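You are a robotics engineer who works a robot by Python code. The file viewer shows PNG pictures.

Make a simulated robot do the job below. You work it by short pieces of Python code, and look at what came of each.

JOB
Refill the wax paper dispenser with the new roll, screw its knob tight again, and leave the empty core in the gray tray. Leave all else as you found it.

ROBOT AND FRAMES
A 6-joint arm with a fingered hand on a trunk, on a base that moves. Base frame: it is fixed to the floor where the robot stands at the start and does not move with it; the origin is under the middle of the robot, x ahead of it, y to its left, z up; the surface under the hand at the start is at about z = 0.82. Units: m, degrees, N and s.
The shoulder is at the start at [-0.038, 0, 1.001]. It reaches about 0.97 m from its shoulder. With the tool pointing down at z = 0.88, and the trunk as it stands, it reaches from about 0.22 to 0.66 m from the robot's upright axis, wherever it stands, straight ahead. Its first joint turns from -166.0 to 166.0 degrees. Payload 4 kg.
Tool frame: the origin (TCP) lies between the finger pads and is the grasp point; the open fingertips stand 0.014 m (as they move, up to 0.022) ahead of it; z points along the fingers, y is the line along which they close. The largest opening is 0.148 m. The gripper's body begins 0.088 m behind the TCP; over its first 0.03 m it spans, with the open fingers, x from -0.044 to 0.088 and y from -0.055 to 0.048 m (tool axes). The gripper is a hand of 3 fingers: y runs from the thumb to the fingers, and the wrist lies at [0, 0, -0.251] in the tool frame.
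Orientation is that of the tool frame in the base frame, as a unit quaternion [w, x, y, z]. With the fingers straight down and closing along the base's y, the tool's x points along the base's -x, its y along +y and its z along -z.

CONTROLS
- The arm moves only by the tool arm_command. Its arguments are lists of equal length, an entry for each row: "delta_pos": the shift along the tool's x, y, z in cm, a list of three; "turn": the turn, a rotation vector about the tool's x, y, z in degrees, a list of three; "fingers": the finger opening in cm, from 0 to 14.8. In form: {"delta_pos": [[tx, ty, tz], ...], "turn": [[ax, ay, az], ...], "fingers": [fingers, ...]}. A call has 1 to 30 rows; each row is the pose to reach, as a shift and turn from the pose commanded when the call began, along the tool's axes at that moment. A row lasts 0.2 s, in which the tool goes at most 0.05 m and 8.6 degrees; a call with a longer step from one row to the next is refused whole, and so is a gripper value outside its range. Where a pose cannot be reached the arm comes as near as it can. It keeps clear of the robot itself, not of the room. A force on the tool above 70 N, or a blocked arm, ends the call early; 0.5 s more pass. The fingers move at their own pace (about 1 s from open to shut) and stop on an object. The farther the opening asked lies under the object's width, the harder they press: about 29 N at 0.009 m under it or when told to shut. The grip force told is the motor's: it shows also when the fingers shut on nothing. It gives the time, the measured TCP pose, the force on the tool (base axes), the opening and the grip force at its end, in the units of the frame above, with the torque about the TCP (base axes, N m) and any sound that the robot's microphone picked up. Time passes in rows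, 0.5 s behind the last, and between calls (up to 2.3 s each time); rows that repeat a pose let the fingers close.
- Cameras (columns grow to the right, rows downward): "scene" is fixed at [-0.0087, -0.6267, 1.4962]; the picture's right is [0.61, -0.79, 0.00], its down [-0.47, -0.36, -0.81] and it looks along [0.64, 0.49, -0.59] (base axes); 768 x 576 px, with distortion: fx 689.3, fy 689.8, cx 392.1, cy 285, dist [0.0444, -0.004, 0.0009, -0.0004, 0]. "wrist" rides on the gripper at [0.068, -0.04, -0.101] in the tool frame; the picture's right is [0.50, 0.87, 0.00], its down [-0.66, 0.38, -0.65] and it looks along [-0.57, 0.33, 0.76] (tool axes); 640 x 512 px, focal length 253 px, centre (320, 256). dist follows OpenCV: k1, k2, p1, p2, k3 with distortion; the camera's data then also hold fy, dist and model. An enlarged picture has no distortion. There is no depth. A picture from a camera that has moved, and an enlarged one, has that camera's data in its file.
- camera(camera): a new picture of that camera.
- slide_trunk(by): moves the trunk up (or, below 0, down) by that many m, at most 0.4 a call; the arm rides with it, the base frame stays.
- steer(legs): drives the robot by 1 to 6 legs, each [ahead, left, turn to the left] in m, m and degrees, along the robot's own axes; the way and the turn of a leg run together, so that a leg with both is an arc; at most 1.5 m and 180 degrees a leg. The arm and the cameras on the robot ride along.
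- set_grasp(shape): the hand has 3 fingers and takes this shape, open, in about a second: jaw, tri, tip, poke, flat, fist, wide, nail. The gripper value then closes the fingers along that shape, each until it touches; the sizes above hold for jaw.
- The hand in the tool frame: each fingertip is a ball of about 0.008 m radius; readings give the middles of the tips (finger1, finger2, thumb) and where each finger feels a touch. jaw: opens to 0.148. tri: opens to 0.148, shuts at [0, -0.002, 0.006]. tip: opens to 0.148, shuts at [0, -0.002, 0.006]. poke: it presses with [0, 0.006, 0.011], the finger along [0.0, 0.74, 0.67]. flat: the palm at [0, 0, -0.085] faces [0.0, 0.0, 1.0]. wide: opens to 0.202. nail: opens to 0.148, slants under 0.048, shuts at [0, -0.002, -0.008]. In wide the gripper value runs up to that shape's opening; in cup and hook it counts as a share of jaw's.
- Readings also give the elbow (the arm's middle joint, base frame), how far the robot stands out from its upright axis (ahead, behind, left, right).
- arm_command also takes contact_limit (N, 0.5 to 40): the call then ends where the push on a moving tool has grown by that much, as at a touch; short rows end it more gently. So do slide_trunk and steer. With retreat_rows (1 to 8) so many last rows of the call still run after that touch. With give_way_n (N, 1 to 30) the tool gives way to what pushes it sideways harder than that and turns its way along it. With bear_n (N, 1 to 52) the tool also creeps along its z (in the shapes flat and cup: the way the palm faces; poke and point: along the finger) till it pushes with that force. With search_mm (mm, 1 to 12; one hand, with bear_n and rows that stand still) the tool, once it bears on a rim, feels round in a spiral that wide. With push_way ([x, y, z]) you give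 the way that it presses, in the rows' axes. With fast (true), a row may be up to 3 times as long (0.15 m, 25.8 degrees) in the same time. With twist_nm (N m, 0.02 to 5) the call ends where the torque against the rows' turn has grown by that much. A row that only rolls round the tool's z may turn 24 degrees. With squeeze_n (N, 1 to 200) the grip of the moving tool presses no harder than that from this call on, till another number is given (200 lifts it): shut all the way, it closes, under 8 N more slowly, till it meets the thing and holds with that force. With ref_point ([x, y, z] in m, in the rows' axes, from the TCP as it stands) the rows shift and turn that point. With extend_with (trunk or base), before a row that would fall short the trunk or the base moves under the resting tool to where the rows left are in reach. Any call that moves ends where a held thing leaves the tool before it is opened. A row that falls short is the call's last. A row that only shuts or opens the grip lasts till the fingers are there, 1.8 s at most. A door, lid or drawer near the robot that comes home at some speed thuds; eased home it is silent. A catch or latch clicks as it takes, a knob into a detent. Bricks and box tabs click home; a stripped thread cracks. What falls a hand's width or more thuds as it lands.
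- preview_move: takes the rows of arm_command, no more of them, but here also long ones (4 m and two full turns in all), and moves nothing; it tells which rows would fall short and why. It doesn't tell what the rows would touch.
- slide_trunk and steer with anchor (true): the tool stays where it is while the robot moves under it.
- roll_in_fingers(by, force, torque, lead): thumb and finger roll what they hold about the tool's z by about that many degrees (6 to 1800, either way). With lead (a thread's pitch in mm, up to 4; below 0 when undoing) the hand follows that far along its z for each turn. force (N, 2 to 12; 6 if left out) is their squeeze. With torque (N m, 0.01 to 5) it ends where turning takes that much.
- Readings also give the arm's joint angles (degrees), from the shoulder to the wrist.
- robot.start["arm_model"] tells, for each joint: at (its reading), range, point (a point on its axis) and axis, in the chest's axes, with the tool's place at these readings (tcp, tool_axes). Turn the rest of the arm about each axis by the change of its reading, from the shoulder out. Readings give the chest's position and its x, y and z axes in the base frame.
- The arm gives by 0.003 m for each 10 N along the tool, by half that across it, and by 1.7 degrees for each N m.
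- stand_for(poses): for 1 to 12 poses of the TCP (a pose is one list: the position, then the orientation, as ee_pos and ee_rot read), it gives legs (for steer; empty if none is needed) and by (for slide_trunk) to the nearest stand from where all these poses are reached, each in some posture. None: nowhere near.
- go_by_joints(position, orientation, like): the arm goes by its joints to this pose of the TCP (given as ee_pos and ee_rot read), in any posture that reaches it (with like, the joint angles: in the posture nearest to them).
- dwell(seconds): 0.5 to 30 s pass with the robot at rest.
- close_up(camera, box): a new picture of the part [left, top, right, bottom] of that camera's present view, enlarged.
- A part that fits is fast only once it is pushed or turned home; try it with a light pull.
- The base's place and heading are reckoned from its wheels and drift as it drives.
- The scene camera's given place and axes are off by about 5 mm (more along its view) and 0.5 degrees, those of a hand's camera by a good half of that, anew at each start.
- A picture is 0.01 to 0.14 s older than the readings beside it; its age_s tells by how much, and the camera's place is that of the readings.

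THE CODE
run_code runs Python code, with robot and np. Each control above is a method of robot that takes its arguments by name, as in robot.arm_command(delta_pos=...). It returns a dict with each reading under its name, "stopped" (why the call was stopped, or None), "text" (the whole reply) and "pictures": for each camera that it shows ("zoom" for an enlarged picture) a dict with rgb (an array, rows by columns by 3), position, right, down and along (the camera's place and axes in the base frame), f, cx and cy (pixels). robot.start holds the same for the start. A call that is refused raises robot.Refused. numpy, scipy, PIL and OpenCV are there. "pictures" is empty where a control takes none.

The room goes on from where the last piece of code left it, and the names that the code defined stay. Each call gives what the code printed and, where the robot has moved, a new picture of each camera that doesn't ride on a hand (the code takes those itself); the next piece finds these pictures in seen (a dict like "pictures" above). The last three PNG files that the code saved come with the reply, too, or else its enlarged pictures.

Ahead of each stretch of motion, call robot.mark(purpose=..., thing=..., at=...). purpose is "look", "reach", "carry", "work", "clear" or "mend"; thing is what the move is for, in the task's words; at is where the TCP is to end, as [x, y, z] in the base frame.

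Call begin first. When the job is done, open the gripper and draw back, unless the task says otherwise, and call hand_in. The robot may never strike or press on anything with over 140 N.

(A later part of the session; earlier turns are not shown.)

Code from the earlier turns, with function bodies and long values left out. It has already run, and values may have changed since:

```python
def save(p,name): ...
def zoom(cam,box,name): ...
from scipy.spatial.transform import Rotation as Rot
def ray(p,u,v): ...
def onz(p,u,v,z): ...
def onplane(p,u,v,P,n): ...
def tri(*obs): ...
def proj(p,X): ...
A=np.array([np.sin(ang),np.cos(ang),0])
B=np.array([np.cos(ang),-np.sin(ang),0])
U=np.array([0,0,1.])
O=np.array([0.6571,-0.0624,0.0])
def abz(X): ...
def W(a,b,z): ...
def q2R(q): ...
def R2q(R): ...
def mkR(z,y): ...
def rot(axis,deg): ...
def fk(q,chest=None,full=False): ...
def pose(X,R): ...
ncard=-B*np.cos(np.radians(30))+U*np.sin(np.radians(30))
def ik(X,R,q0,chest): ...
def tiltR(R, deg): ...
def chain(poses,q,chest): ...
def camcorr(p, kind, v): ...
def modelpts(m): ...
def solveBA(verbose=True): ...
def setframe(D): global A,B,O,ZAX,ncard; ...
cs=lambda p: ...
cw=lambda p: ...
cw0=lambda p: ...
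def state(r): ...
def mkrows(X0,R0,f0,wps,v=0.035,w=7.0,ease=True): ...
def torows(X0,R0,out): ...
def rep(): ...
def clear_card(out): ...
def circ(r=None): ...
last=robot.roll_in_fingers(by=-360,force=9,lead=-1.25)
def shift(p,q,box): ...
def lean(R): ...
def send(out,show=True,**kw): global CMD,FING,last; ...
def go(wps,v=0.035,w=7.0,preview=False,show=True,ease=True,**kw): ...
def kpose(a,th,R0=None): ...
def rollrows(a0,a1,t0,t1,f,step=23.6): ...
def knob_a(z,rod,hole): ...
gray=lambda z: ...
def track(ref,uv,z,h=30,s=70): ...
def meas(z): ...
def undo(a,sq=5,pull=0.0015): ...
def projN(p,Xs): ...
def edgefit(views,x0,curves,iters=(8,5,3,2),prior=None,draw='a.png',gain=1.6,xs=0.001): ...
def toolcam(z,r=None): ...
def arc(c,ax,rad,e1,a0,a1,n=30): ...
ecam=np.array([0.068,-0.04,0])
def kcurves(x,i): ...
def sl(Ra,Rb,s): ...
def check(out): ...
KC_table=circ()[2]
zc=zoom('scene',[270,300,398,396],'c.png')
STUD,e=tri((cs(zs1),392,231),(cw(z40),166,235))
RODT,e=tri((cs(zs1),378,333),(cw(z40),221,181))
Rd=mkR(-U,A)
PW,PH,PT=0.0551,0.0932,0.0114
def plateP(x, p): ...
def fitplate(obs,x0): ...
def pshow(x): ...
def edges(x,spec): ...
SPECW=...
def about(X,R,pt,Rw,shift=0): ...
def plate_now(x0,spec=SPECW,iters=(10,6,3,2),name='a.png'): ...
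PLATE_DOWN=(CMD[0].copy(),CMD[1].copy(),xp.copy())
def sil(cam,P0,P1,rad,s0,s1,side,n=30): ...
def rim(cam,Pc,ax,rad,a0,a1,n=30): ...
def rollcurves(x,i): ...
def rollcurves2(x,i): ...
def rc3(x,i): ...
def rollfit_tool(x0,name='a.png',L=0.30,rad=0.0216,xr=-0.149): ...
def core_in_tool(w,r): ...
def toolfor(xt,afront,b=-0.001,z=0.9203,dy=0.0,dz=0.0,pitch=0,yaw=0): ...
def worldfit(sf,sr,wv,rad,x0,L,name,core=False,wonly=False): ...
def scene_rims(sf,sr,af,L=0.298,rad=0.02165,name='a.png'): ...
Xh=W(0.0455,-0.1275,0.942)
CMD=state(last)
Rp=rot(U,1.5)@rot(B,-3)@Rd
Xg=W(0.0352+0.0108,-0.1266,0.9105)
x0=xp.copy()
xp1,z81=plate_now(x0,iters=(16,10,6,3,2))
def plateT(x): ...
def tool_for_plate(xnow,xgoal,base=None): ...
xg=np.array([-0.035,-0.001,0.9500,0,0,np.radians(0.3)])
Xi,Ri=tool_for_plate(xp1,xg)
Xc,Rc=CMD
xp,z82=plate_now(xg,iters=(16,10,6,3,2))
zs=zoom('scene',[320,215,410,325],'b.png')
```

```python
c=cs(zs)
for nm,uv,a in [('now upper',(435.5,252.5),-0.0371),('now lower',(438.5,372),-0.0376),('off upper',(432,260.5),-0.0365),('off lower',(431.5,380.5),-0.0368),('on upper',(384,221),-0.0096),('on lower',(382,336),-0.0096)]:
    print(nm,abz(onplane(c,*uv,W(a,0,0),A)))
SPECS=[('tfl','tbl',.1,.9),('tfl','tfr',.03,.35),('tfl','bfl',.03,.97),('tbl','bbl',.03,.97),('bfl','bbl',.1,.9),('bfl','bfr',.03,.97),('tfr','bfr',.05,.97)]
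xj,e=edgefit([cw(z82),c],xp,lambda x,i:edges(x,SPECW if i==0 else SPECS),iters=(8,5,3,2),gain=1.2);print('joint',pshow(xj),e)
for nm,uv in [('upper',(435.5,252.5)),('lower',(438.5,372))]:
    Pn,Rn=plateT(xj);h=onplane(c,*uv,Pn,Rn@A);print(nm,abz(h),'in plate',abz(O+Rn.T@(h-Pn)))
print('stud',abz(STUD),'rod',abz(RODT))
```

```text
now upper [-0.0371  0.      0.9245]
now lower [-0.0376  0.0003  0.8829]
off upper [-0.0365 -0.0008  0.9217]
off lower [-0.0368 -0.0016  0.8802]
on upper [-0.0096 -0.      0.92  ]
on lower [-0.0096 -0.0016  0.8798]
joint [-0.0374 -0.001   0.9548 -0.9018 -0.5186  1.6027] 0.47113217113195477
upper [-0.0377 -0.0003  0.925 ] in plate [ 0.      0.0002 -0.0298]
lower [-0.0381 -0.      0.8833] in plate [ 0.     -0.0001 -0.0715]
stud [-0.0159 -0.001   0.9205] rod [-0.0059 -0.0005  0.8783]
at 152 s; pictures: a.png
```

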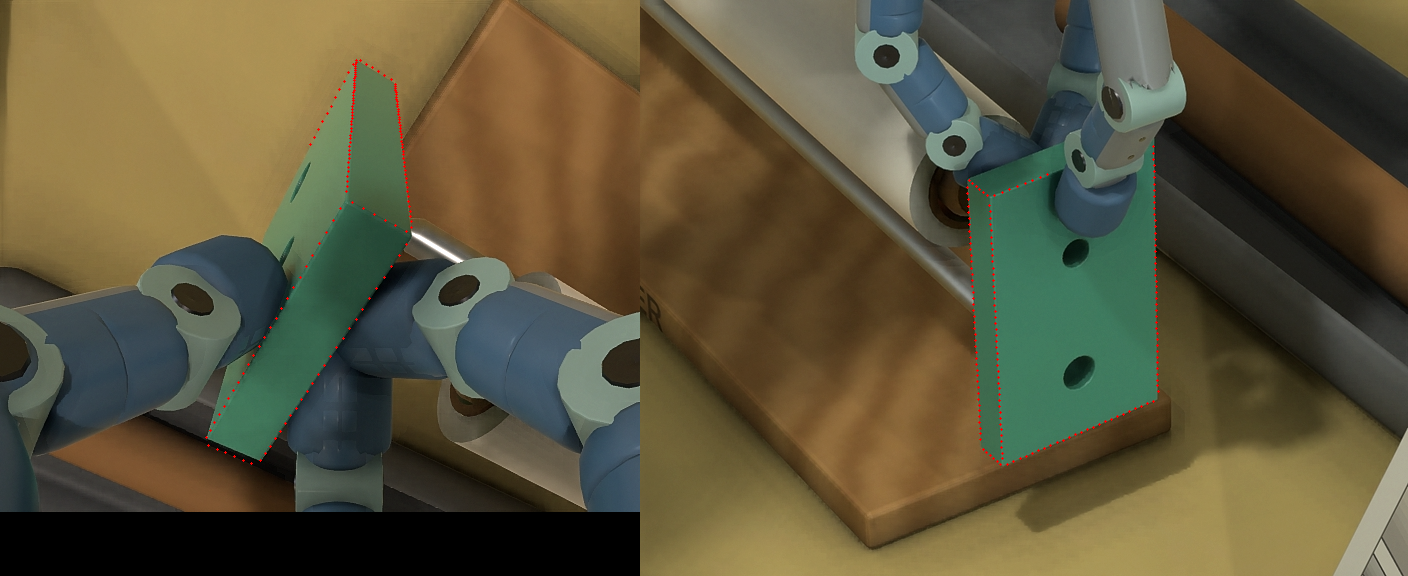

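```python
xn=xj.copy();xn[2]=0.9538
xg=np.array([-0.0310,-0.0012,0.9502,np.radians(-0.2),np.radians(0.7),np.radians(0.2)])
Xi,Ri=tool_for_plate(xn,xg,base=None)
Xm,Rm=state(last);Xi=Xi+(CMD[0]-Xm);Ri=Ri@Rm.T@CMD[1]
robot.mark(purpose='work',thing='dispenser end plate',at=[float(c) for c in Xi+0.022*A])
go([(Xi,Ri,0)],v=0.004,w=1.2,ease=False)
def plate_both(x0,spec=SPECS):
    z=zoom('wrist',[220,110,420,300],'x.png');s=zoom('scene',[320,215,410,325],'x.png');vs=[cw(z),cs(s)]
    xw_,e=edgefit(vs[:1],x0,lambda x,i:edges(x,SPECW),iters=(12,8,5,3,2),gain=1.2,draw='x.png');print('wrist',pshow(xw_),round(e,2))
    x,e=edgefit(vs,xw_,lambda x,i:edges(x,SPECW if i==0 else spec),iters=(12,8,5,3,2),gain=1.2);print('joint',pshow(x),round(e,2))
    print('holes',abz(plateP(x,(PT,0,-0.0298))),abz(plateP(x,(PT,0,-0.0716))))
    import os;os.remove('x.png');return x
xp=plate_both(xg)
```

```text
t 152.6 stop None abz [-0.0157  0.0021  0.9436] F(a,b,z) [ 0.6 -0.1 -0.5] T [-0.009  0.035  0.   ] gap 0.0137 gf 12.1 q [7.4, 16.3, 0.0, 89.2, -2.5, 65.2, -75.9]
   tips [[0.0064, 0.0052, 0.003], [-0.0048, 0.0068, 0.0041], [-0.0005, -0.0167, 0.0059]] {'touch': [[0.0053, 0.0012, 0.0054], [-0.0027, 0.0023, 0.0052], [0.0005, -0.0129, 0.0063]], "joints allow a turn about the tool's z of": [240.0, -90.0]}
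wrist [-0.0298  0.0002  0.9482 -0.0174  0.6211  0.2535] 0.46
joint [-0.0303 -0.0006  0.9498  0.5184  0.4491  0.2867] 0.51
holes [-0.0186 -0.0009  0.9201] [-0.0183 -0.0013  0.8783]
at 153 s; pictures: scene, a.png
```

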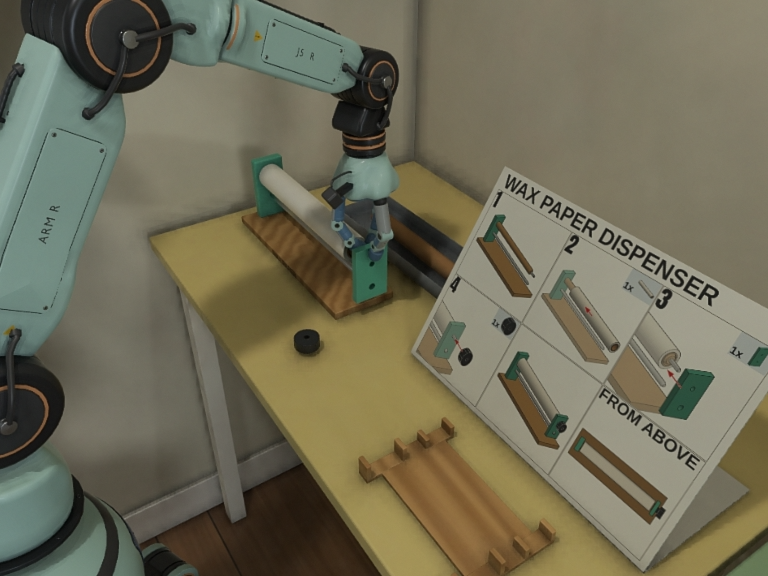

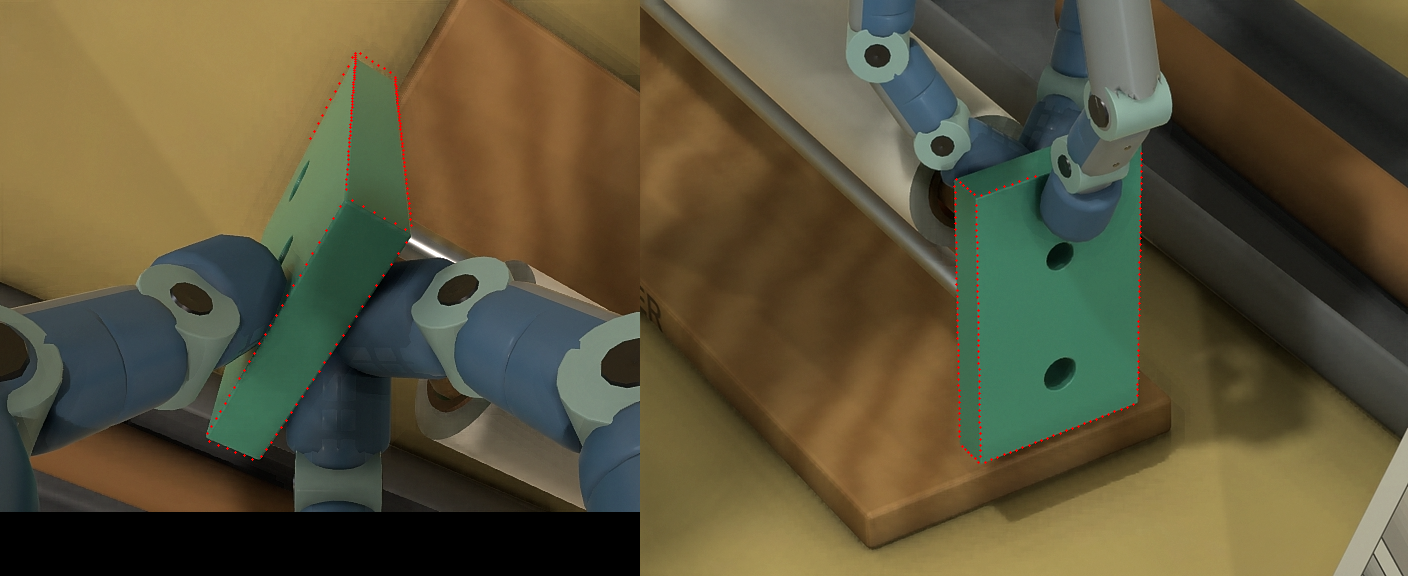

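```python
Xc,Rc=CMD;X0m=state(last)[0]
go([(Xc+0.020*A+0.0004*U,Rc,0)],v=0.0035,contact_limit=2.5,ease=False)
x0=xp.copy();x0[:3]+=abz(O+state(last)[0]-X0m)
xp=plate_both(x0)
```

```text
t 153.5 stop stopped in row 2: the force on the tool changed by as much as was asked; the commanded pose now lies on the row's line, as far along as the tool got abz [-0.0144  0.0022  0.9437] F(a,b,z) [-0.   0.9 -0.5] T [ 0.009 -0.003  0.   ] gap 0.0142 gf 11.9 q [7.2, 16.2, 0.0, 89.3, -2.5, 65.1, -75.7]
   tips [[0.0075, 0.0048, 0.0024], [-0.0055, 0.0042, 0.0043], [-0.0004, -0.0183, 0.0059]] {'touch': [[0.0059, -0.0002, 0.0047], [-0.0036, -0.0003, 0.0063], [-0.0006, -0.0131, 0.0058]], "joints allow a turn about the tool's z of": [240.0, -90.0], 'stopped in row 2': "the force on the tool changed by as much as was asked; the commanded pose now lies on the row's line, as far along as the tool got"}
wrist [-0.029  -0.      0.9476 -0.2487 -0.53   -0.215 ] 0.48
joint [-0.0295 -0.0011  0.9494  0.077  -0.5489  0.138 ] 0.53
holes [-0.0184 -0.0011  0.9195] [-0.0188 -0.0012  0.8777]
at 154 s; pictures: scene, a.png
```

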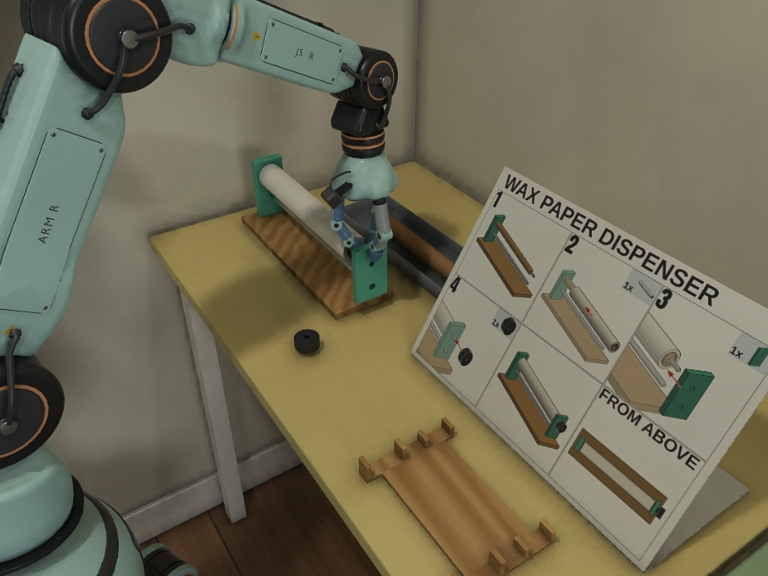

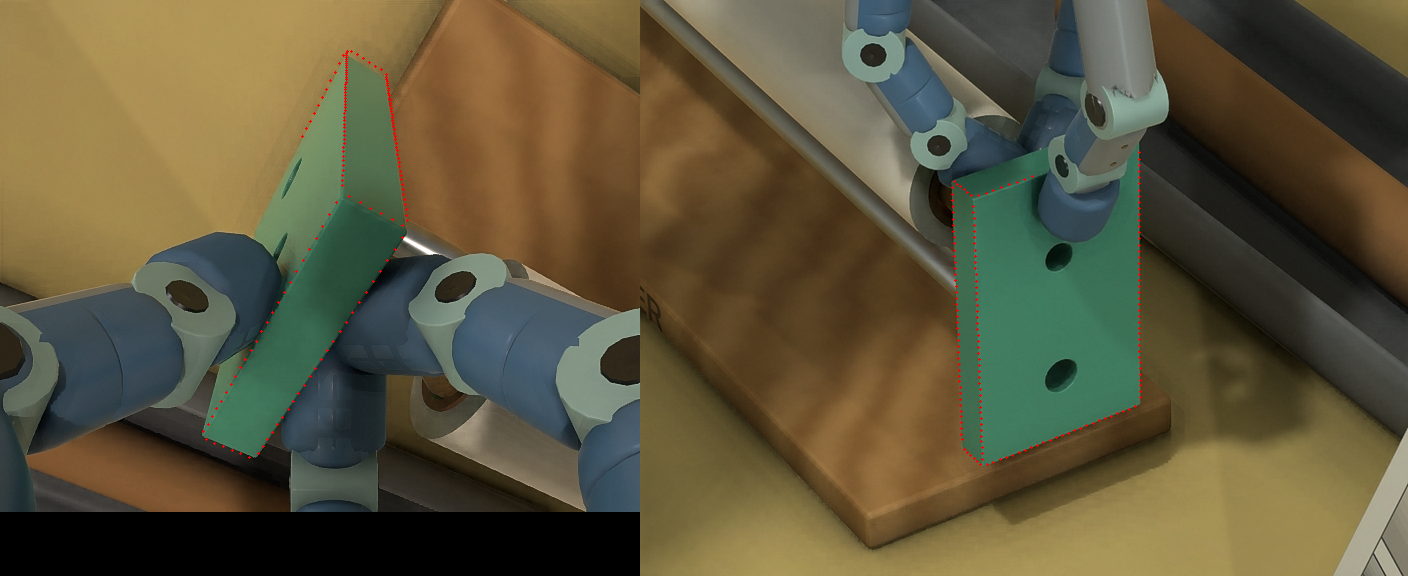

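```python
c=cs(zs)
for a in (-0.0298,-0.0278,-0.0273): print(a,abz(onplane(c,419,257,W(a,0,0),A)),abz(onplane(c,421,375,W(a-0.0004,0,0),A)))
Xc,Rc=CMD
hole=plateP(xp,(PT,0,-0.0298))
Xn,Rn=about(Xc,Rc,hole,rot(B,1.2),-0.0005*A-0.0011*B+0.0026*U)
robot.mark(purpose='mend',thing='dispenser end plate',at=[float(c) for c in Xn])
X0m=state(last)[0]
send([(Xn,Rn,0)])
x0=xp.copy();x0[:3]+=abz(O+state(last)[0]-X0m);x0[4]+=np.radians(1.2)
xp=plate_both(x0)
zs=zoom('scene',[340,235,400,310],'b.png')
```

```text
-0.0298 [-0.0298 -0.0009  0.9192] [-0.0302 -0.0011  0.8779]
-0.0278 [-0.0278  0.0003  0.9176] [-0.0282  0.0002  0.8762]
-0.0273 [-0.0273  0.0006  0.9172] [-0.0277  0.0005  0.8758]
t 154.2 stop None abz [-0.0152  0.0002  0.947 ] F(a,b,z) [-0.3 -0.9 -0.3] T [ 0.006  0.019 -0.02 ] gap 0.0141 gf 12.5 q [7.9, 15.9, 0.0, 89.2, -1.1, 65.4, -76.6]
   tips [[0.0075, 0.0048, 0.0024], [-0.0055, 0.0042, 0.0043], [-0.0004, -0.0183, 0.0059]] {'touch': [[0.0059, 0.0002, 0.005], [-0.0036, -0.0006, 0.0062], [0.0005, -0.013, 0.006]], "joints allow a turn about the tool's z of": [250.0, -90.0]}
wrist [-0.03   -0.0016  0.9506  0.1479  0.8779 -0.3107] 0.47
joint [-0.0303 -0.0021  0.9519  0.2479  0.9032 -0.4813] 0.48
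holes [-0.0185 -0.0022  0.9222] [-0.0178 -0.0023  0.8804]
at 154 s; pictures: scene, a.png, b.png
```

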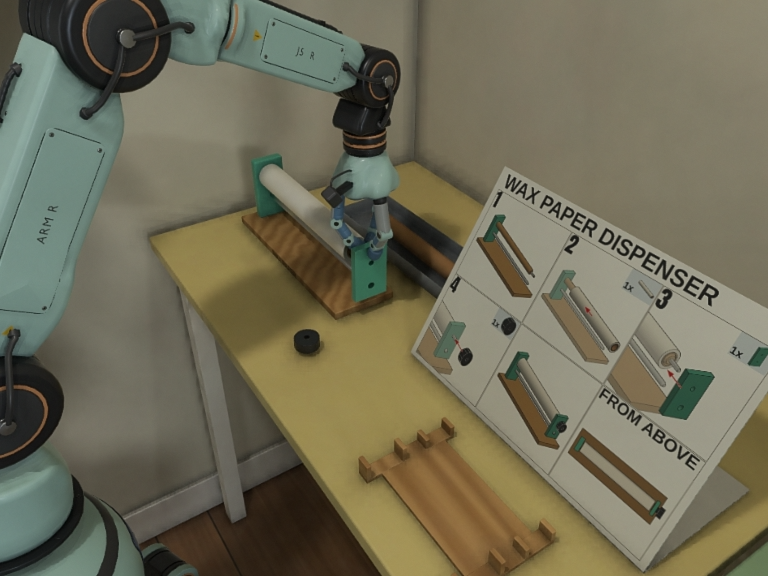

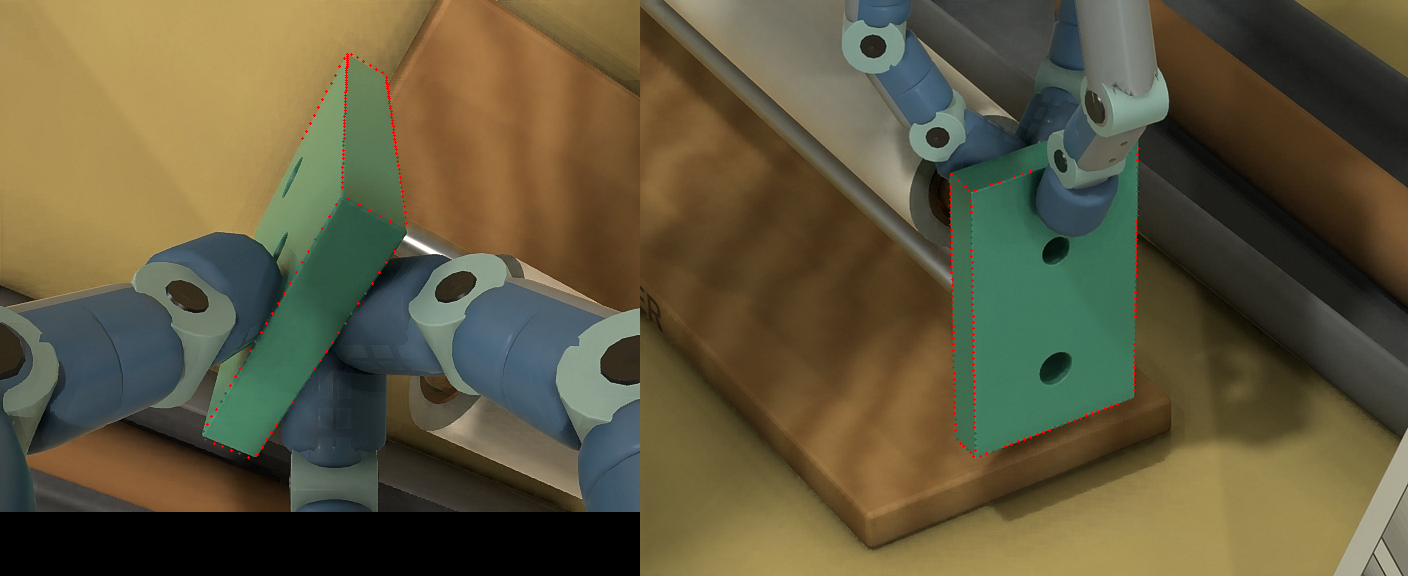

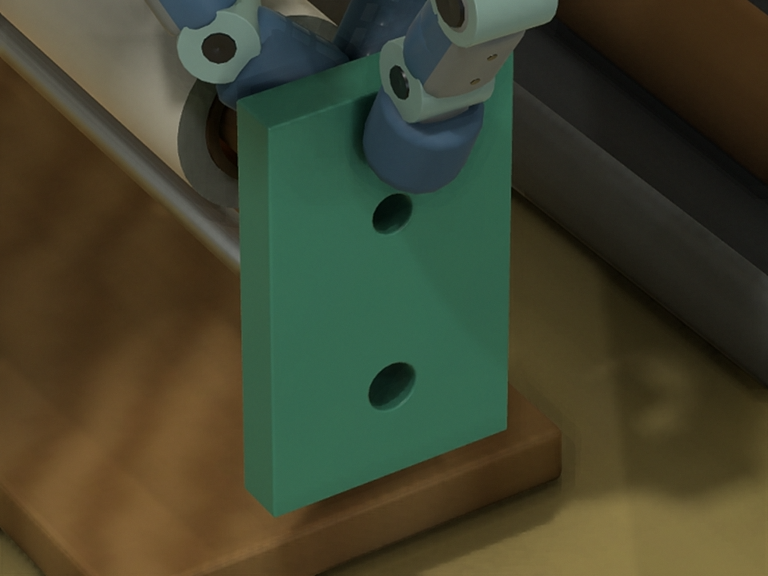

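```python
Xc,Rc=CMD;X0m=state(last)[0]
robot.mark(purpose='work',thing='dispenser end plate',at=[float(c) for c in Xc+0.019*A])
o=0.0004*B-0.0002*U
send([(Xc+o+d*A,Rc,0) for d in (0.001,0.002,0.0035,0.0055,0.008,0.011,0.014,0.017,0.019)],contact_limit=3)
x0=xp.copy();x0[:3]+=abz(O+state(last)[0]-X0m)
xp=plate_both(x0)
zs=zoom('scene',[330,225,400,310],'b.png')
```

```text
t 156.4 stop None abz [0.0039 0.0004 0.947 ] F(a,b,z) [ 0.6  0.3 -0.1] T [0. 0. 0.] gap 0.0138 gf 11.8 q [5.7, 16.5, 0.0, 88.3, -1.7, 65.8, -74.3]
   tips [[0.0083, 0.0035, 0.0026], [-0.0055, 0.0042, 0.0043], [-0.0004, -0.0183, 0.0059]] {'touch': [[0.0078, 0.0, 0.0052], [-0.0038, -0.0004, 0.007], [-0.0008, -0.0139, 0.0062]], "joints allow a turn about the tool's z of": [240.0, -90.0]}
wrist [-0.011  -0.0015  0.9493 -0.6851  0.5497  0.0513] 0.47
joint [-0.0115 -0.0019  0.9507 -0.646   0.6504 -0.12  ] 0.48
holes [ 0.0003 -0.0016  0.921 ] [ 0.0008 -0.0011  0.8792]
at 156 s; pictures: scene, a.png, b.png
```

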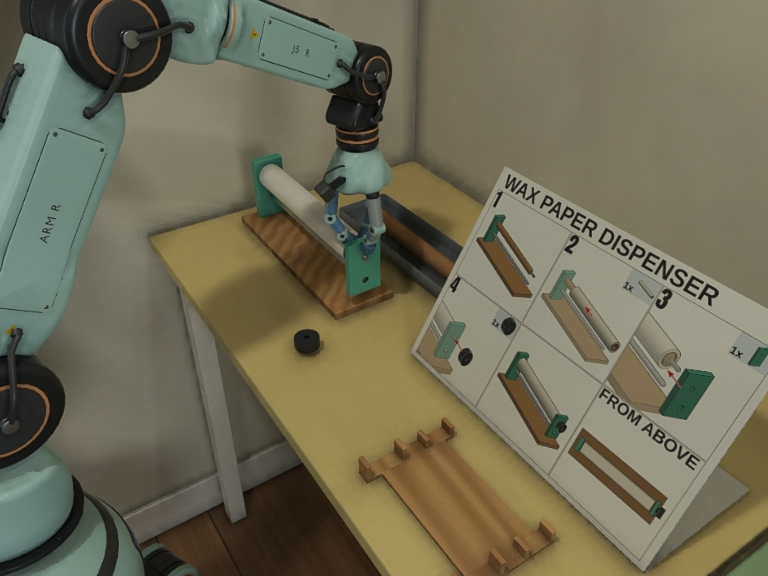

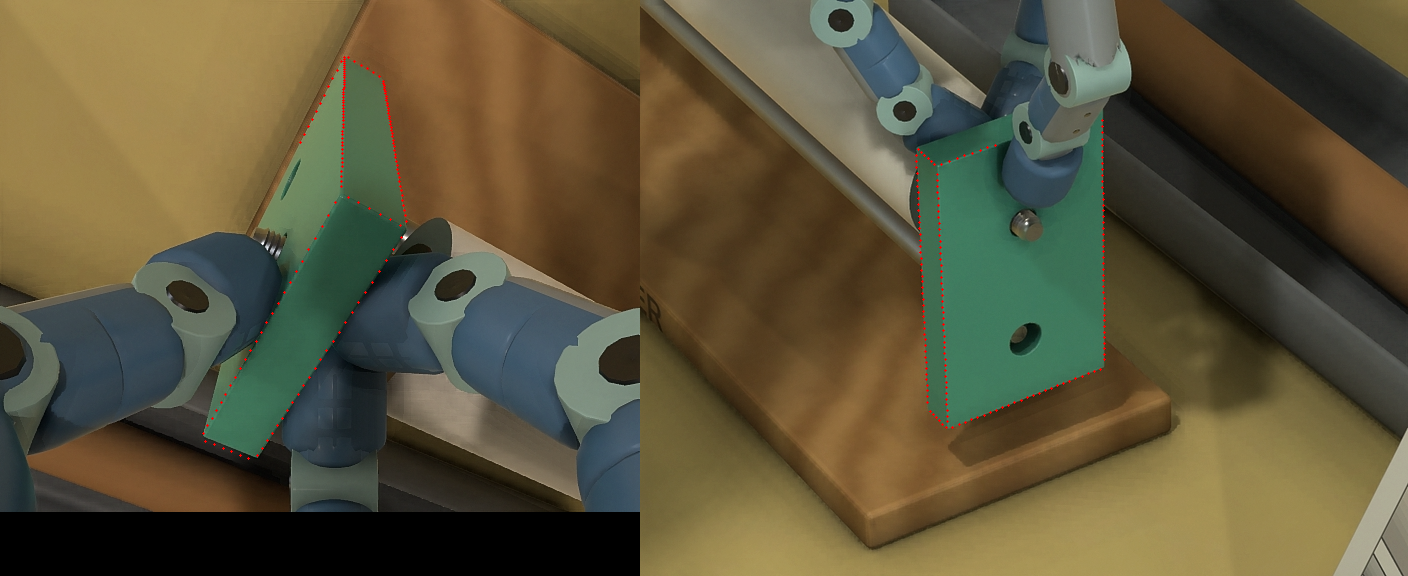

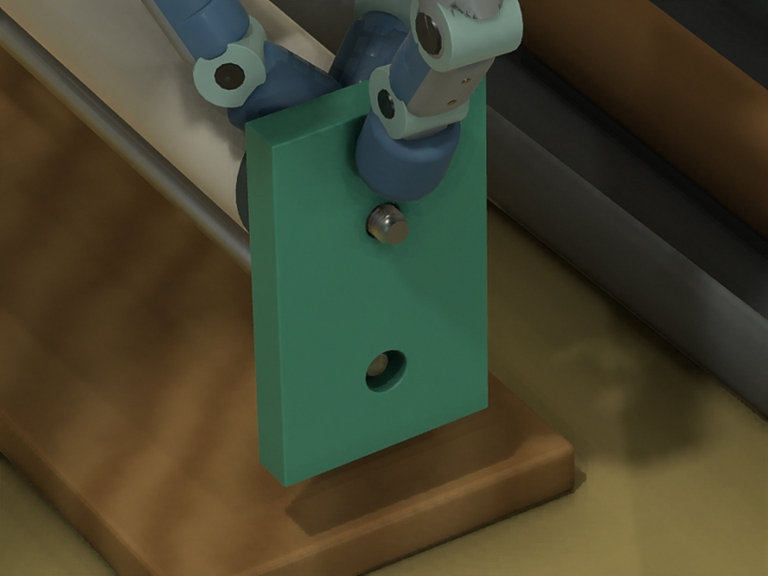

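```python
Xc,Rc=CMD;X,R=state(last);pin=X+R@np.array([0,-0.007,0.005])
Xn,Rn=about(Xc,Rc,pin,rot(B,4.5))
robot.mark(purpose='work',thing='dispenser end plate',at=[float(c) for c in Xn+0.024*A])
go([(Xn,Rn,0)],w=2.3,ease=False)
x0=xp.copy();x0[4]+=np.radians(4.2);xp=plate_both(x0)
zs=zoom('scene',[330,225,400,310],'b.png')
```

```text
t 157.1 stop None abz [0.003  0.0012 0.9462] F(a,b,z) [-0.1  1.  -2. ] T [-0.01  -0.028 -0.03 ] gap 0.0136 gf 11.8 q [7.8, 15.8, 0.0, 89.3, 3.3, 64.5, -78.6]
   tips [[0.0086, 0.0036, 0.0035], [-0.0055, 0.0042, 0.0043], [-0.0004, -0.0183, 0.0059]] {'touch': [[0.0072, 0.0, 0.004], [-0.0045, 0.0002, 0.005], [0.0, -0.0127, 0.0057]], "joints allow a turn about the tool's z of": [250.0, -90.0]}
wrist [-0.0115 -0.0009  0.9493 -0.8863  4.2622  0.1272] 0.45
joint [-0.0119 -0.0016  0.9503 -0.5496  3.9523  0.1252] 0.64
holes [ 0.0016 -0.0014  0.9214] [ 0.0044 -0.001   0.8797]
at 157 s; pictures: scene, a.png, b.png
```

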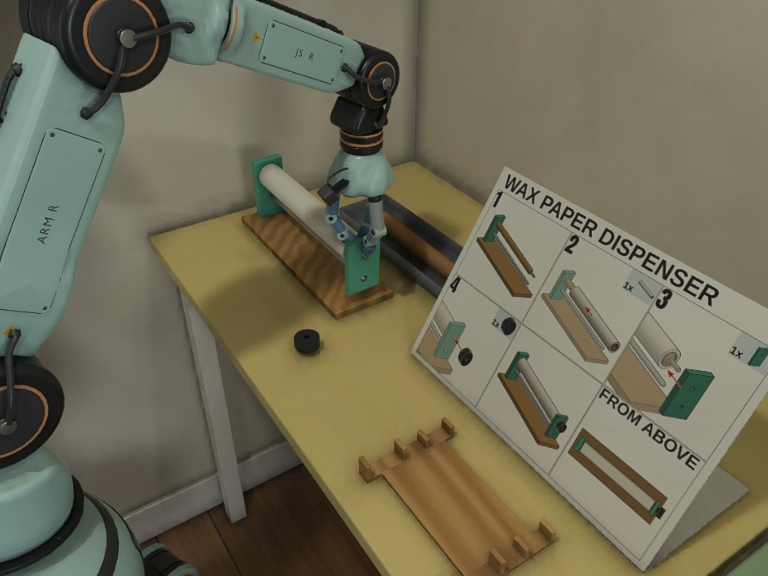

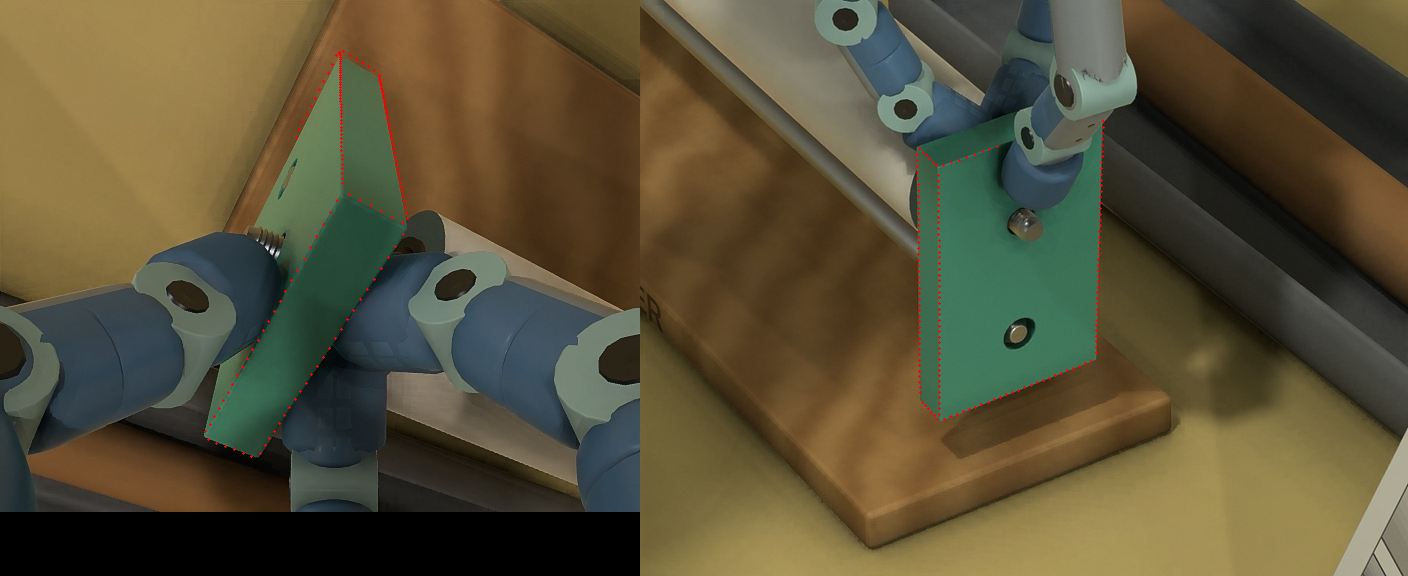

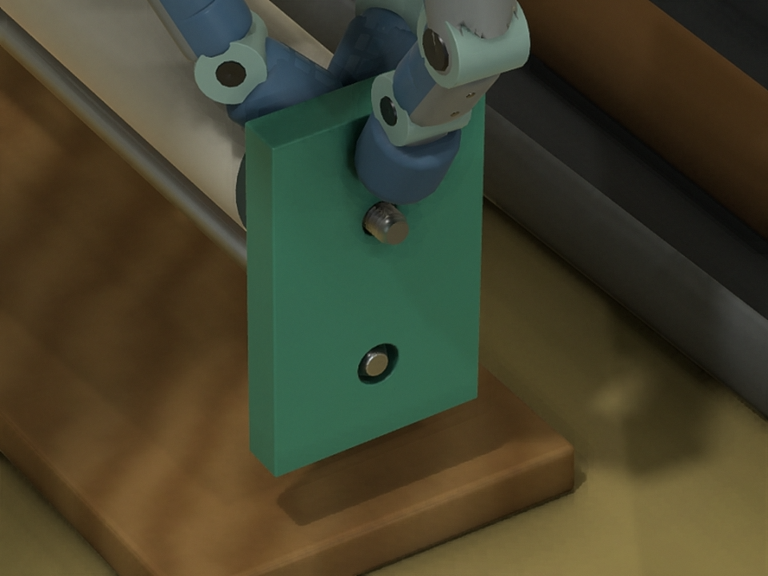

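```python
Xc,Rc=CMD
send([(Xc,Rc,2.2),(Xc+0.0015*U-0.0005*A,Rc,3.6),(Xc+0.001*U,Rc,5.4),(Xc-0.002*U+0.008*A,Rc,5.4)],show=True)
Xc,Rc=CMD
go([(Xc+0.021*A,Rc,5.4)],v=0.003,contact_limit=2.5,ease=False)
zs=zoom('scene',[320,215,410,325],'b.png')
zw=zoom('wrist',[180,110,420,300],'a.png')
```

```text
t 159.3 stop None abz [0.0121 0.0004 0.9445] F(a,b,z) [ 0.3 -1.   0.8] T [0.    0.032 0.04 ] gap 0.0529 gf 0.0 q [6.9, 16.1, 0.0, 89.1, 3.2, 64.4, -77.7]
   tips [[0.0305, 0.0168, 0.0058], [-0.0304, 0.0171, 0.0057], [-0.0005, -0.0355, 0.0058]] {"joints allow a turn about the tool's z of": [250.0, -90.0]}
t 161.1 stop None abz [0.0319 0.0007 0.9453] F(a,b,z) [-1.9  0.4  0.3] T [-0.013 -0.069 -0.02 ] gap 0.0536 gf 0.0 q [4.7, 16.8, 0.0, 88.0, 2.7, 64.7, -75.2]
   tips [[0.0305, 0.0168, 0.0058], [-0.0304, 0.0171, 0.0057], [-0.0007, -0.0358, 0.0067]] {'touch': [None, None, [-0.0001, -0.0296, 0.007]], "joints allow a turn about the tool's z of": [240.0, -90.0]}
at 161 s; pictures: scene, b.png, a.png
```

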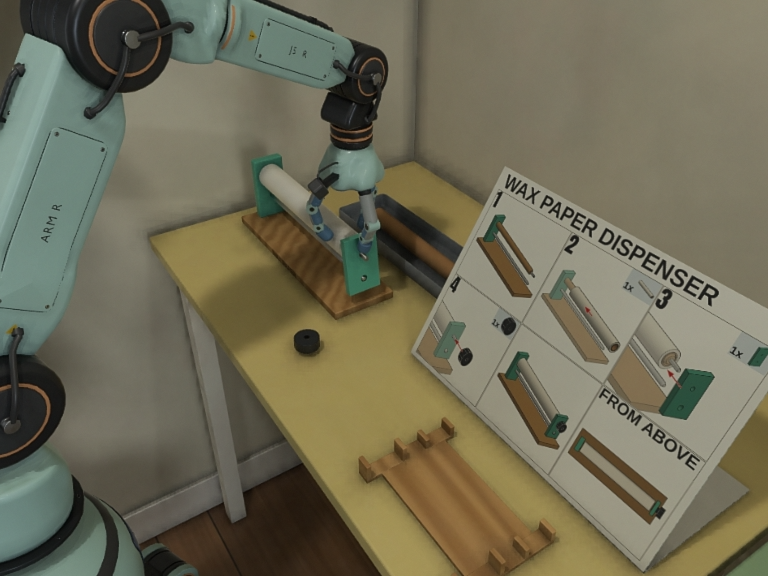

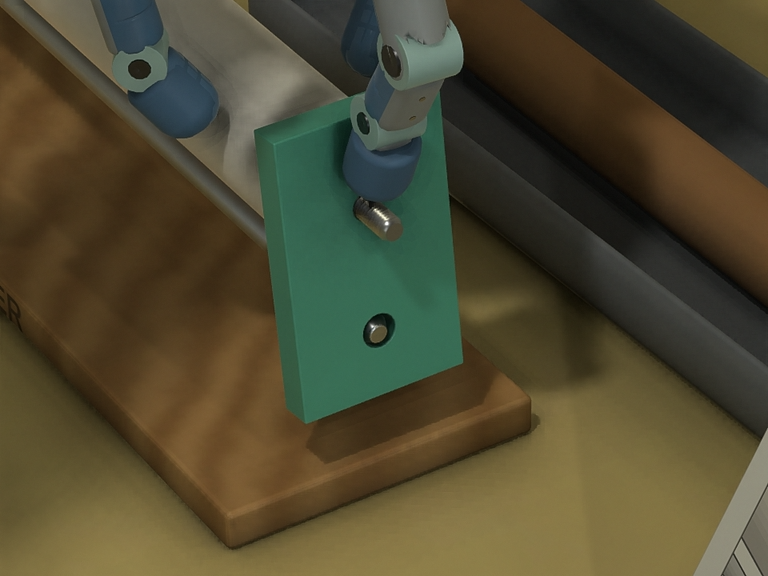

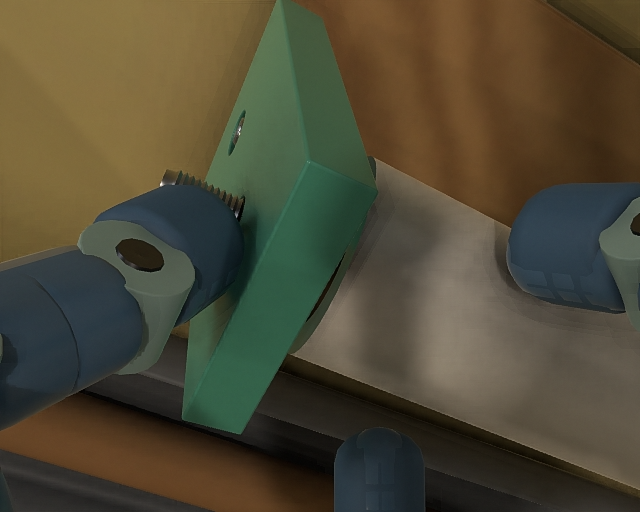

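```python
Rk=mkR(A,np.cross(A,ncard));Rk7=tiltR(Rk,7)
R0m=rot(A,-20)@Rk7@rot([0,0,1],-15)
kax=R0m.T@A;print(np.degrees(kax[:2]),abz(KC_table))
Rpick=rot(U,-10)@Rd@Rot.align_vectors([[0,0,1]],[kax])[0].as_matrix();print(Rpick@kax)
Xpick=KC_table-0.0057*Rpick[:,2]
Xc,Rc=CMD
robot.mark(purpose='clear',thing='dispenser end plate',at=[float(c) for c in Xc-0.008*A+0.03*U])
send([(Xc-0.004*A+0.002*U,Rc,5.4),(Xc-0.009*A+0.016*U,Rc,5.4),(Xc-0.014*A+0.032*U,Rc,5.4)],show=False)
robot.mark(purpose='reach',thing='dispenser knob',at=[float(c) for c in Xpick])
go([(W(-0.012,-0.06,0.978),sl(Rc,Rpick,0.5),5.4),(Xpick+0.08*U+0.008*B+0.004*A,Rpick,5.4),(Xpick+0.026*U,Rpick,5.4)])
zk=zoom('wrist',[220,110,420,270],'a.png')
zs=zoom('scene',[280,215,410,370],'b.png')
```

```text
[6.7447 1.8072] [-0.0447 -0.1252  0.8369]
[-0. -0. -1.]
t 163.8 stop None abz [-0.0434 -0.1284  0.8707] F(a,b,z) [-0.1  0.1  0. ] T [ 0.016  0.016 -0.02 ] gap 0.055 gf 0.1 q [6.8, 0.9, 0.0, 127.8, -5.2, 34.8, -63.1]
   tips [[0.0305, 0.0168, 0.0058], [-0.0304, 0.0171, 0.0057], [-0.0006, -0.0344, 0.0048]] {"joints allow a turn about the tool's z of": [230.0, -110.0]}
at 164 s; pictures: scene, a.png, b.png
```

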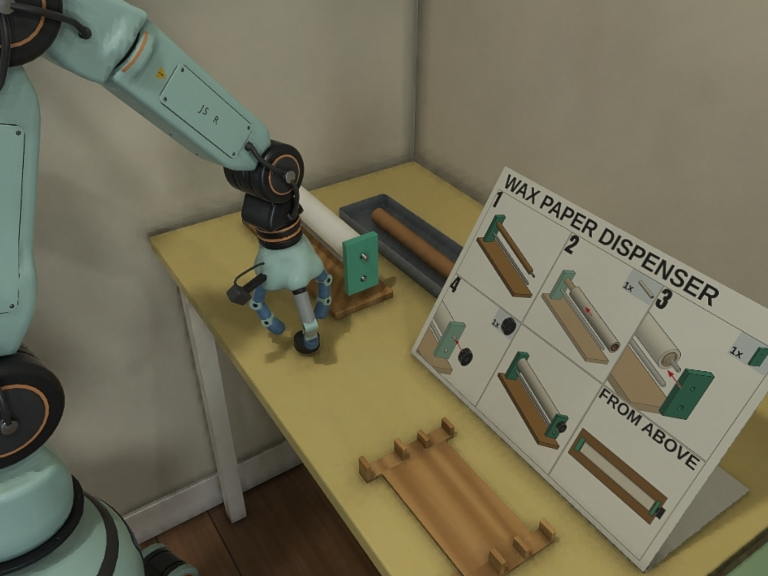

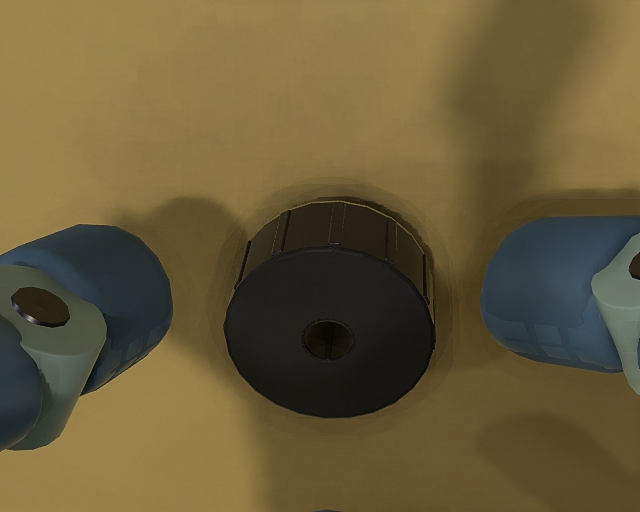

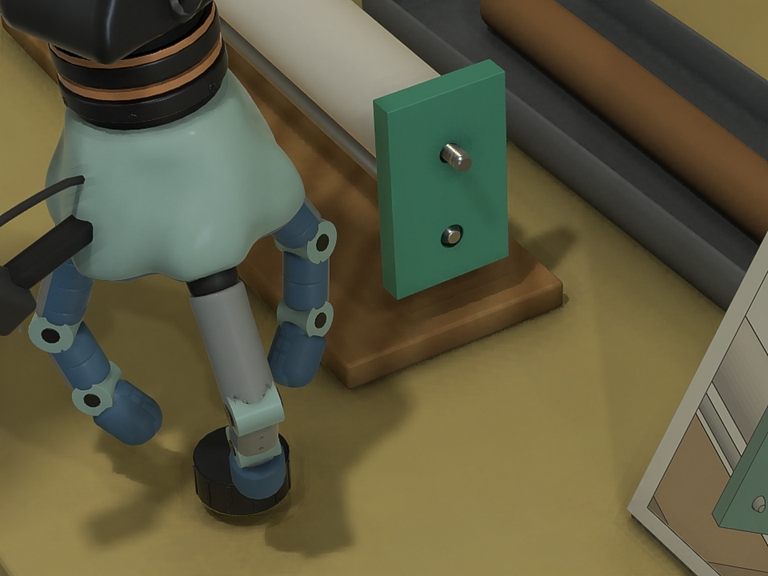

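```python
ck=cw(zk)
def kc2(x,i):
    c=W(*x[:3]);ax=-U;e=ck['position']-c
    return [arc(c+0.0006*ax,ax,x[3],e,0,355,50),arc(c+x[4]*ax,ax,x[3],e,-50,50,15)]
c0=abz(onz(ck,329,340,0.844));print(c0)
xk,e=edgefit([ck],np.r_[c0,0.0187,0.015],kc2,iters=(8,4,2),gain=2.0,prior=lambda x:[(x[2]-0.844)/0.0001]);print(xk,e)
print('scene',abz(onz(cs(zc),219,222,0.844)))
Kc=0.6*KC_table+0.4*W(xk[0],xk[1],0.8369);Kc[2]=0.8372;print(abz(Kc))
Xpick=Kc-0.0057*Rpick[:,2]
CMD=(state(last)[0],CMD[1])
send([(Xpick+0.012*U,Rpick,5.4),(Xpick+0.003*U,Rpick,5.0),(Xpick,Rpick,4.6),(Xpick,Rpick,0),(Xpick,Rpick,0)],squeeze_n=7)
print(circ()[:2],abz(circ()[2]))
zk3=zoom('wrist',[220,140,420,300],'b.png')
```

```text
[-0.045  -0.1241  0.844 ]
[-0.045  -0.1237  0.844   0.0189  0.0153] 0.39526418332460533
scene [-0.0434 -0.1235  0.844 ]
[-0.0448 -0.1246  0.8372]
t 165.8 stop None abz [-0.0432 -0.1245  0.841 ] F(a,b,z) [0.5 0.5 0.2] T [ 0.028 -0.01   0.01 ] gap 0.0356 gf 5.8 q [7.1, 4.8, 0.0, 128.6, -5.8, 30.1, -62.6]
   tips [[0.0207, 0.0122, 0.0055], [-0.0216, 0.012, 0.0054], [-0.0004, -0.0252, 0.006]] {'mean force': [-0.09, 0.2, 0.56], 'touch': [[0.0151, 0.0098, 0.0065], [-0.017, 0.0102, 0.005], [0.0012, -0.0184, 0.0051]], "joints allow a turn about the tool's z of": [230.0, -110.0]}
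(array([-0.0004, -0.0006,  0.0056]), np.float64(0.024646462854262714)) [-0.0441 -0.1236  0.8355]
at 166 s; pictures: scene, a.png, b.png
```

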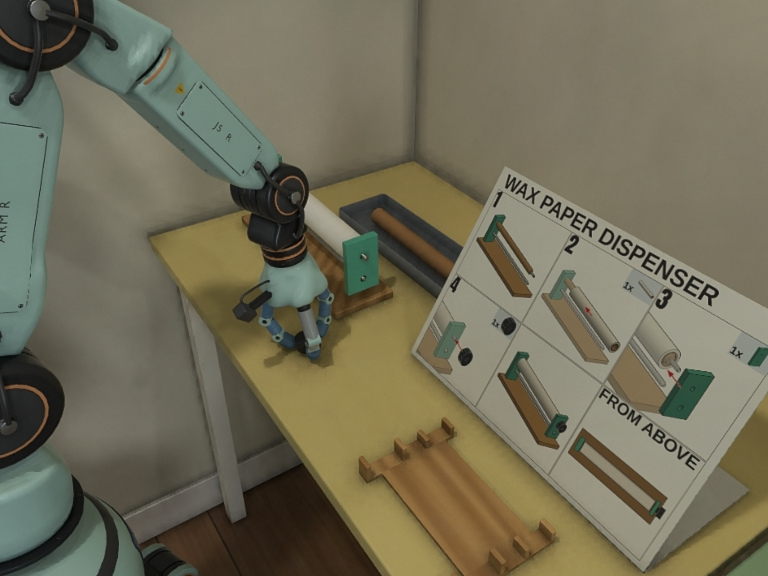

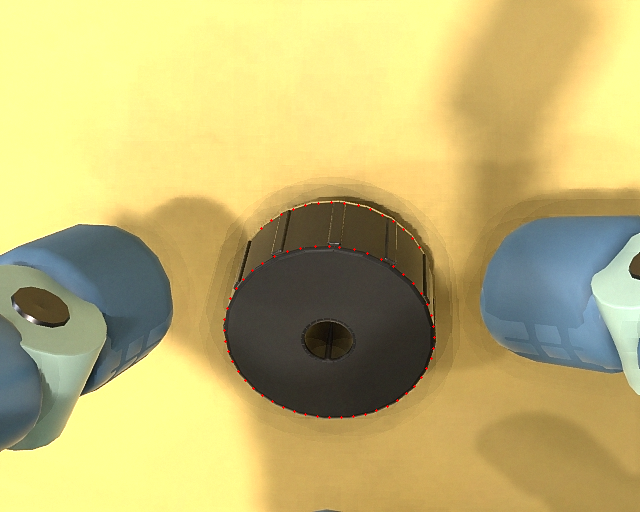

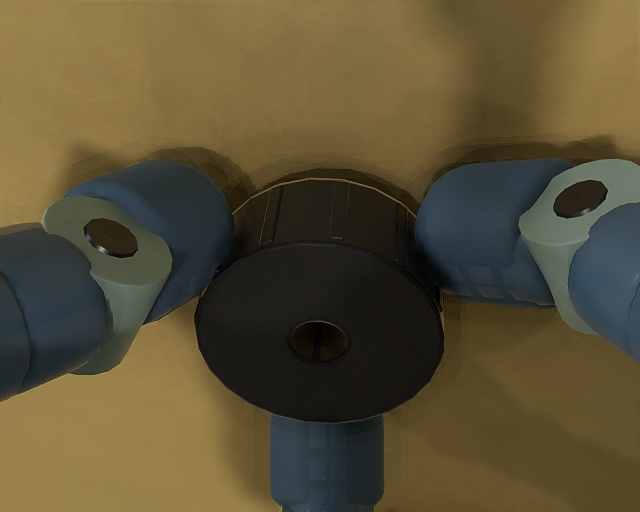

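```python
def knobfit(z,x0,name='a.png'):
    tk=toolcam(z)
    def kcv(x,i):
        c=x[:3];ax=np.array([x[3],x[4],1.]);ax/=np.linalg.norm(ax)
        return [arc(c+0.0006*ax,ax,0.0189,ecam,-38,38,25),arc(c+0.0006*ax,ax,0.0189,ecam,95,265,45),arc(c+0.0153*ax,ax,0.0189,ecam,-38,38,25)]
    x,e=edgefit([tk],x0,kcv,iters=(10,6,4,2),gain=2.5,draw=name);print('knob face',x[:3],'axis deg',np.degrees(x[3:5]),round(e,2));return x
X,R=state(last);kv=R.T@(-U);print('vertical in tool',np.degrees(kv[:2]))
c0=onplane(toolcam(zk3),319,341,np.array([0,0,-0.002]),np.array([0,0,1.]))
xk0=knobfit(zk3,np.r_[c0,kv[:2]])
cc=circ()[0].copy();KV=kv.copy()
NECK=cc+KV*(0.8355-0.8200);print('neck tip in tool',NECK)
KB,KZ=0.0001,0.9200
def mount(a,phi,psi=0,b=None,z=None):
    R=rot(A,phi)@Rk7@rot([0,0,1],-15+psi)
    return W(a,KB if b is None else b,KZ if z is None else z)-R@NECK,R
Xm,Rm=mount(-0.0245,-20)
Xc,Rc=CMD
wpk=[(Xc+0.035*U,sl(Rc,Rm,0.04),0),(W(-0.05,-0.095,0.93),sl(Rc,Rm,0.45),0),(Xm+0.03*ncard-0.003*A,sl(Rc,Rm,0.92),0),(Xm,Rm,0)]
out=go(wpk,preview=True);check(out)
for phi in(-20,15,50):
    x,rr=mount(-0.005,phi);check([(x,rr,0)]);print('  wrist',abz(x-0.251*rr[:,2]))
```

```text
vertical in tool [6.6206 1.8257]
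knob face [-0.0017 -0.0034 -0.0035] axis deg [7.6996 0.5749] 0.52
neck tip in tool [ 0.0014 -0.0001  0.021 ]
15 rows; every row is in reach
fingertips at the last pose, as now bent (base frame): [[0.635, -0.091, 0.929], [0.673, -0.109, 0.933], [0.656, -0.101, 0.894]]
[-0.045 -0.125  0.866] [  9.   1. 128.  -1.  33. -69.] 0.0 f 0.0 cam [-0.072 -0.216  0.967] 0.257 body 0.194 wrist 0.278
[-0.045 -0.125  0.887] [ 13.  -2. 128.  10.  35. -82.] 0.0 f 0.0 cam [-0.082 -0.216  0.983] 0.266 body 0.205 wrist 0.29
[-0.046 -0.122  0.901] [ 18.  -3. 128.  24.  38. -97.] 0.0 f 0.0 cam [-0.095 -0.214  0.991] 0.268 body 0.21 wrist 0.295
[-0.047 -0.116  0.912] [  23.   -3.  127.   35.   42. -110.] 0.0 f 0.0 cam [-0.108 -0.209  0.995] 0.266 body 0.21 wrist 0.295
[-0.048 -0.11   0.921] [  28.   -1.  126.   44.   48. -121.] 0.0 f 0.0 cam [-0.12  -0.202  0.994] 0.26 body 0.207 wrist 0.29
[-0.05  -0.102  0.927] [  32.    1.  125.   51.   53. -130.] 0.0 f 0.0 cam [-0.13  -0.195  0.99 ] 0.251 body 0.202 wrist 0.281
[-0.05  -0.095  0.93 ] [  35.    5.  124.   57.   59. -137.] 0.0 f 0.0 cam [-0.139 -0.187  0.982] 0.24 body 0.193 wrist 0.268
[-0.05  -0.088  0.932] [  38.    8.  122.   61.   65. -143.] 0.0 f 0.0 cam [-0.145 -0.179  0.972] 0.228 body 0.183 wrist 0.253
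[-0.05  -0.079  0.933] [  40.   13.  121.   65.   71. -147.] 0.0 f 0.0 cam [-0.151 -0.17   0.96 ] 0.214 body 0.172 wrist 0.235
[-0.05  -0.07   0.934] [  41.   17.  119.   68.   77. -151.] 0.0 f 0.0 cam [-0.154 -0.159  0.948] 0.199 body 0.159 wrist 0.215
[-0.049 -0.059  0.935] [  42.   22.  116.   71.   82. -154.] 0.0 f 0.0 cam [-0.156 -0.147  0.935] 0.182 body 0.144 wrist 0.192
[-0.049 -0.047  0.935] [  42.   27.  113.   74.   88. -156.] 0.0 f 0.0 cam [-0.156 -0.133  0.922] 0.164 body 0.127 wrist 0.166
[-0.049 -0.033  0.936] [  41.   32.  109.   77.   94. -157.] 0.0 f 0.0 cam [-0.155 -0.117  0.909] 0.143 body 0.107 wrist 0.137
[-0.047 -0.013  0.929] [  40.   38.  103.   80.   99. -157.] 0.0 f 0.0 cam [-0.151 -0.095  0.889] 0.114 body 0.079 wrist 0.1
[-0.046 -0.001  0.921] [  39.   42.  100.   82.  101. -157.] 0.0 f 0.0 cam [-0.148 -0.082  0.875] 0.096 body 0.061 wrist 0.077
[-0.026 -0.001  0.921] [  37.   41.  101.   83.  100. -158.] 0.0 f 0 cam [-0.128 -0.082  0.875] 0.096 body 0.061 wrist 0.077
  wrist [-0.2752 -0.0312  0.9259]
[-0.026 -0.     0.921] [  37.   40.  100.   80.   98. -121.] 0.0 f 0 cam [-0.128 -0.093  0.93 ] 0.133 body 0.061 wrist 0.078
  wrist [-0.2752 -0.0221  0.9428]
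[-0.026  0.     0.921] [ 37.  40.  96.  77.  98. -84.] 0.0 f 0 cam [-0.128 -0.07   0.982] 0.139 body 0.056 wrist 0.067
  wrist [-0.2752 -0.005   0.9514]
at 166 s; pictures: scene, a.png
```

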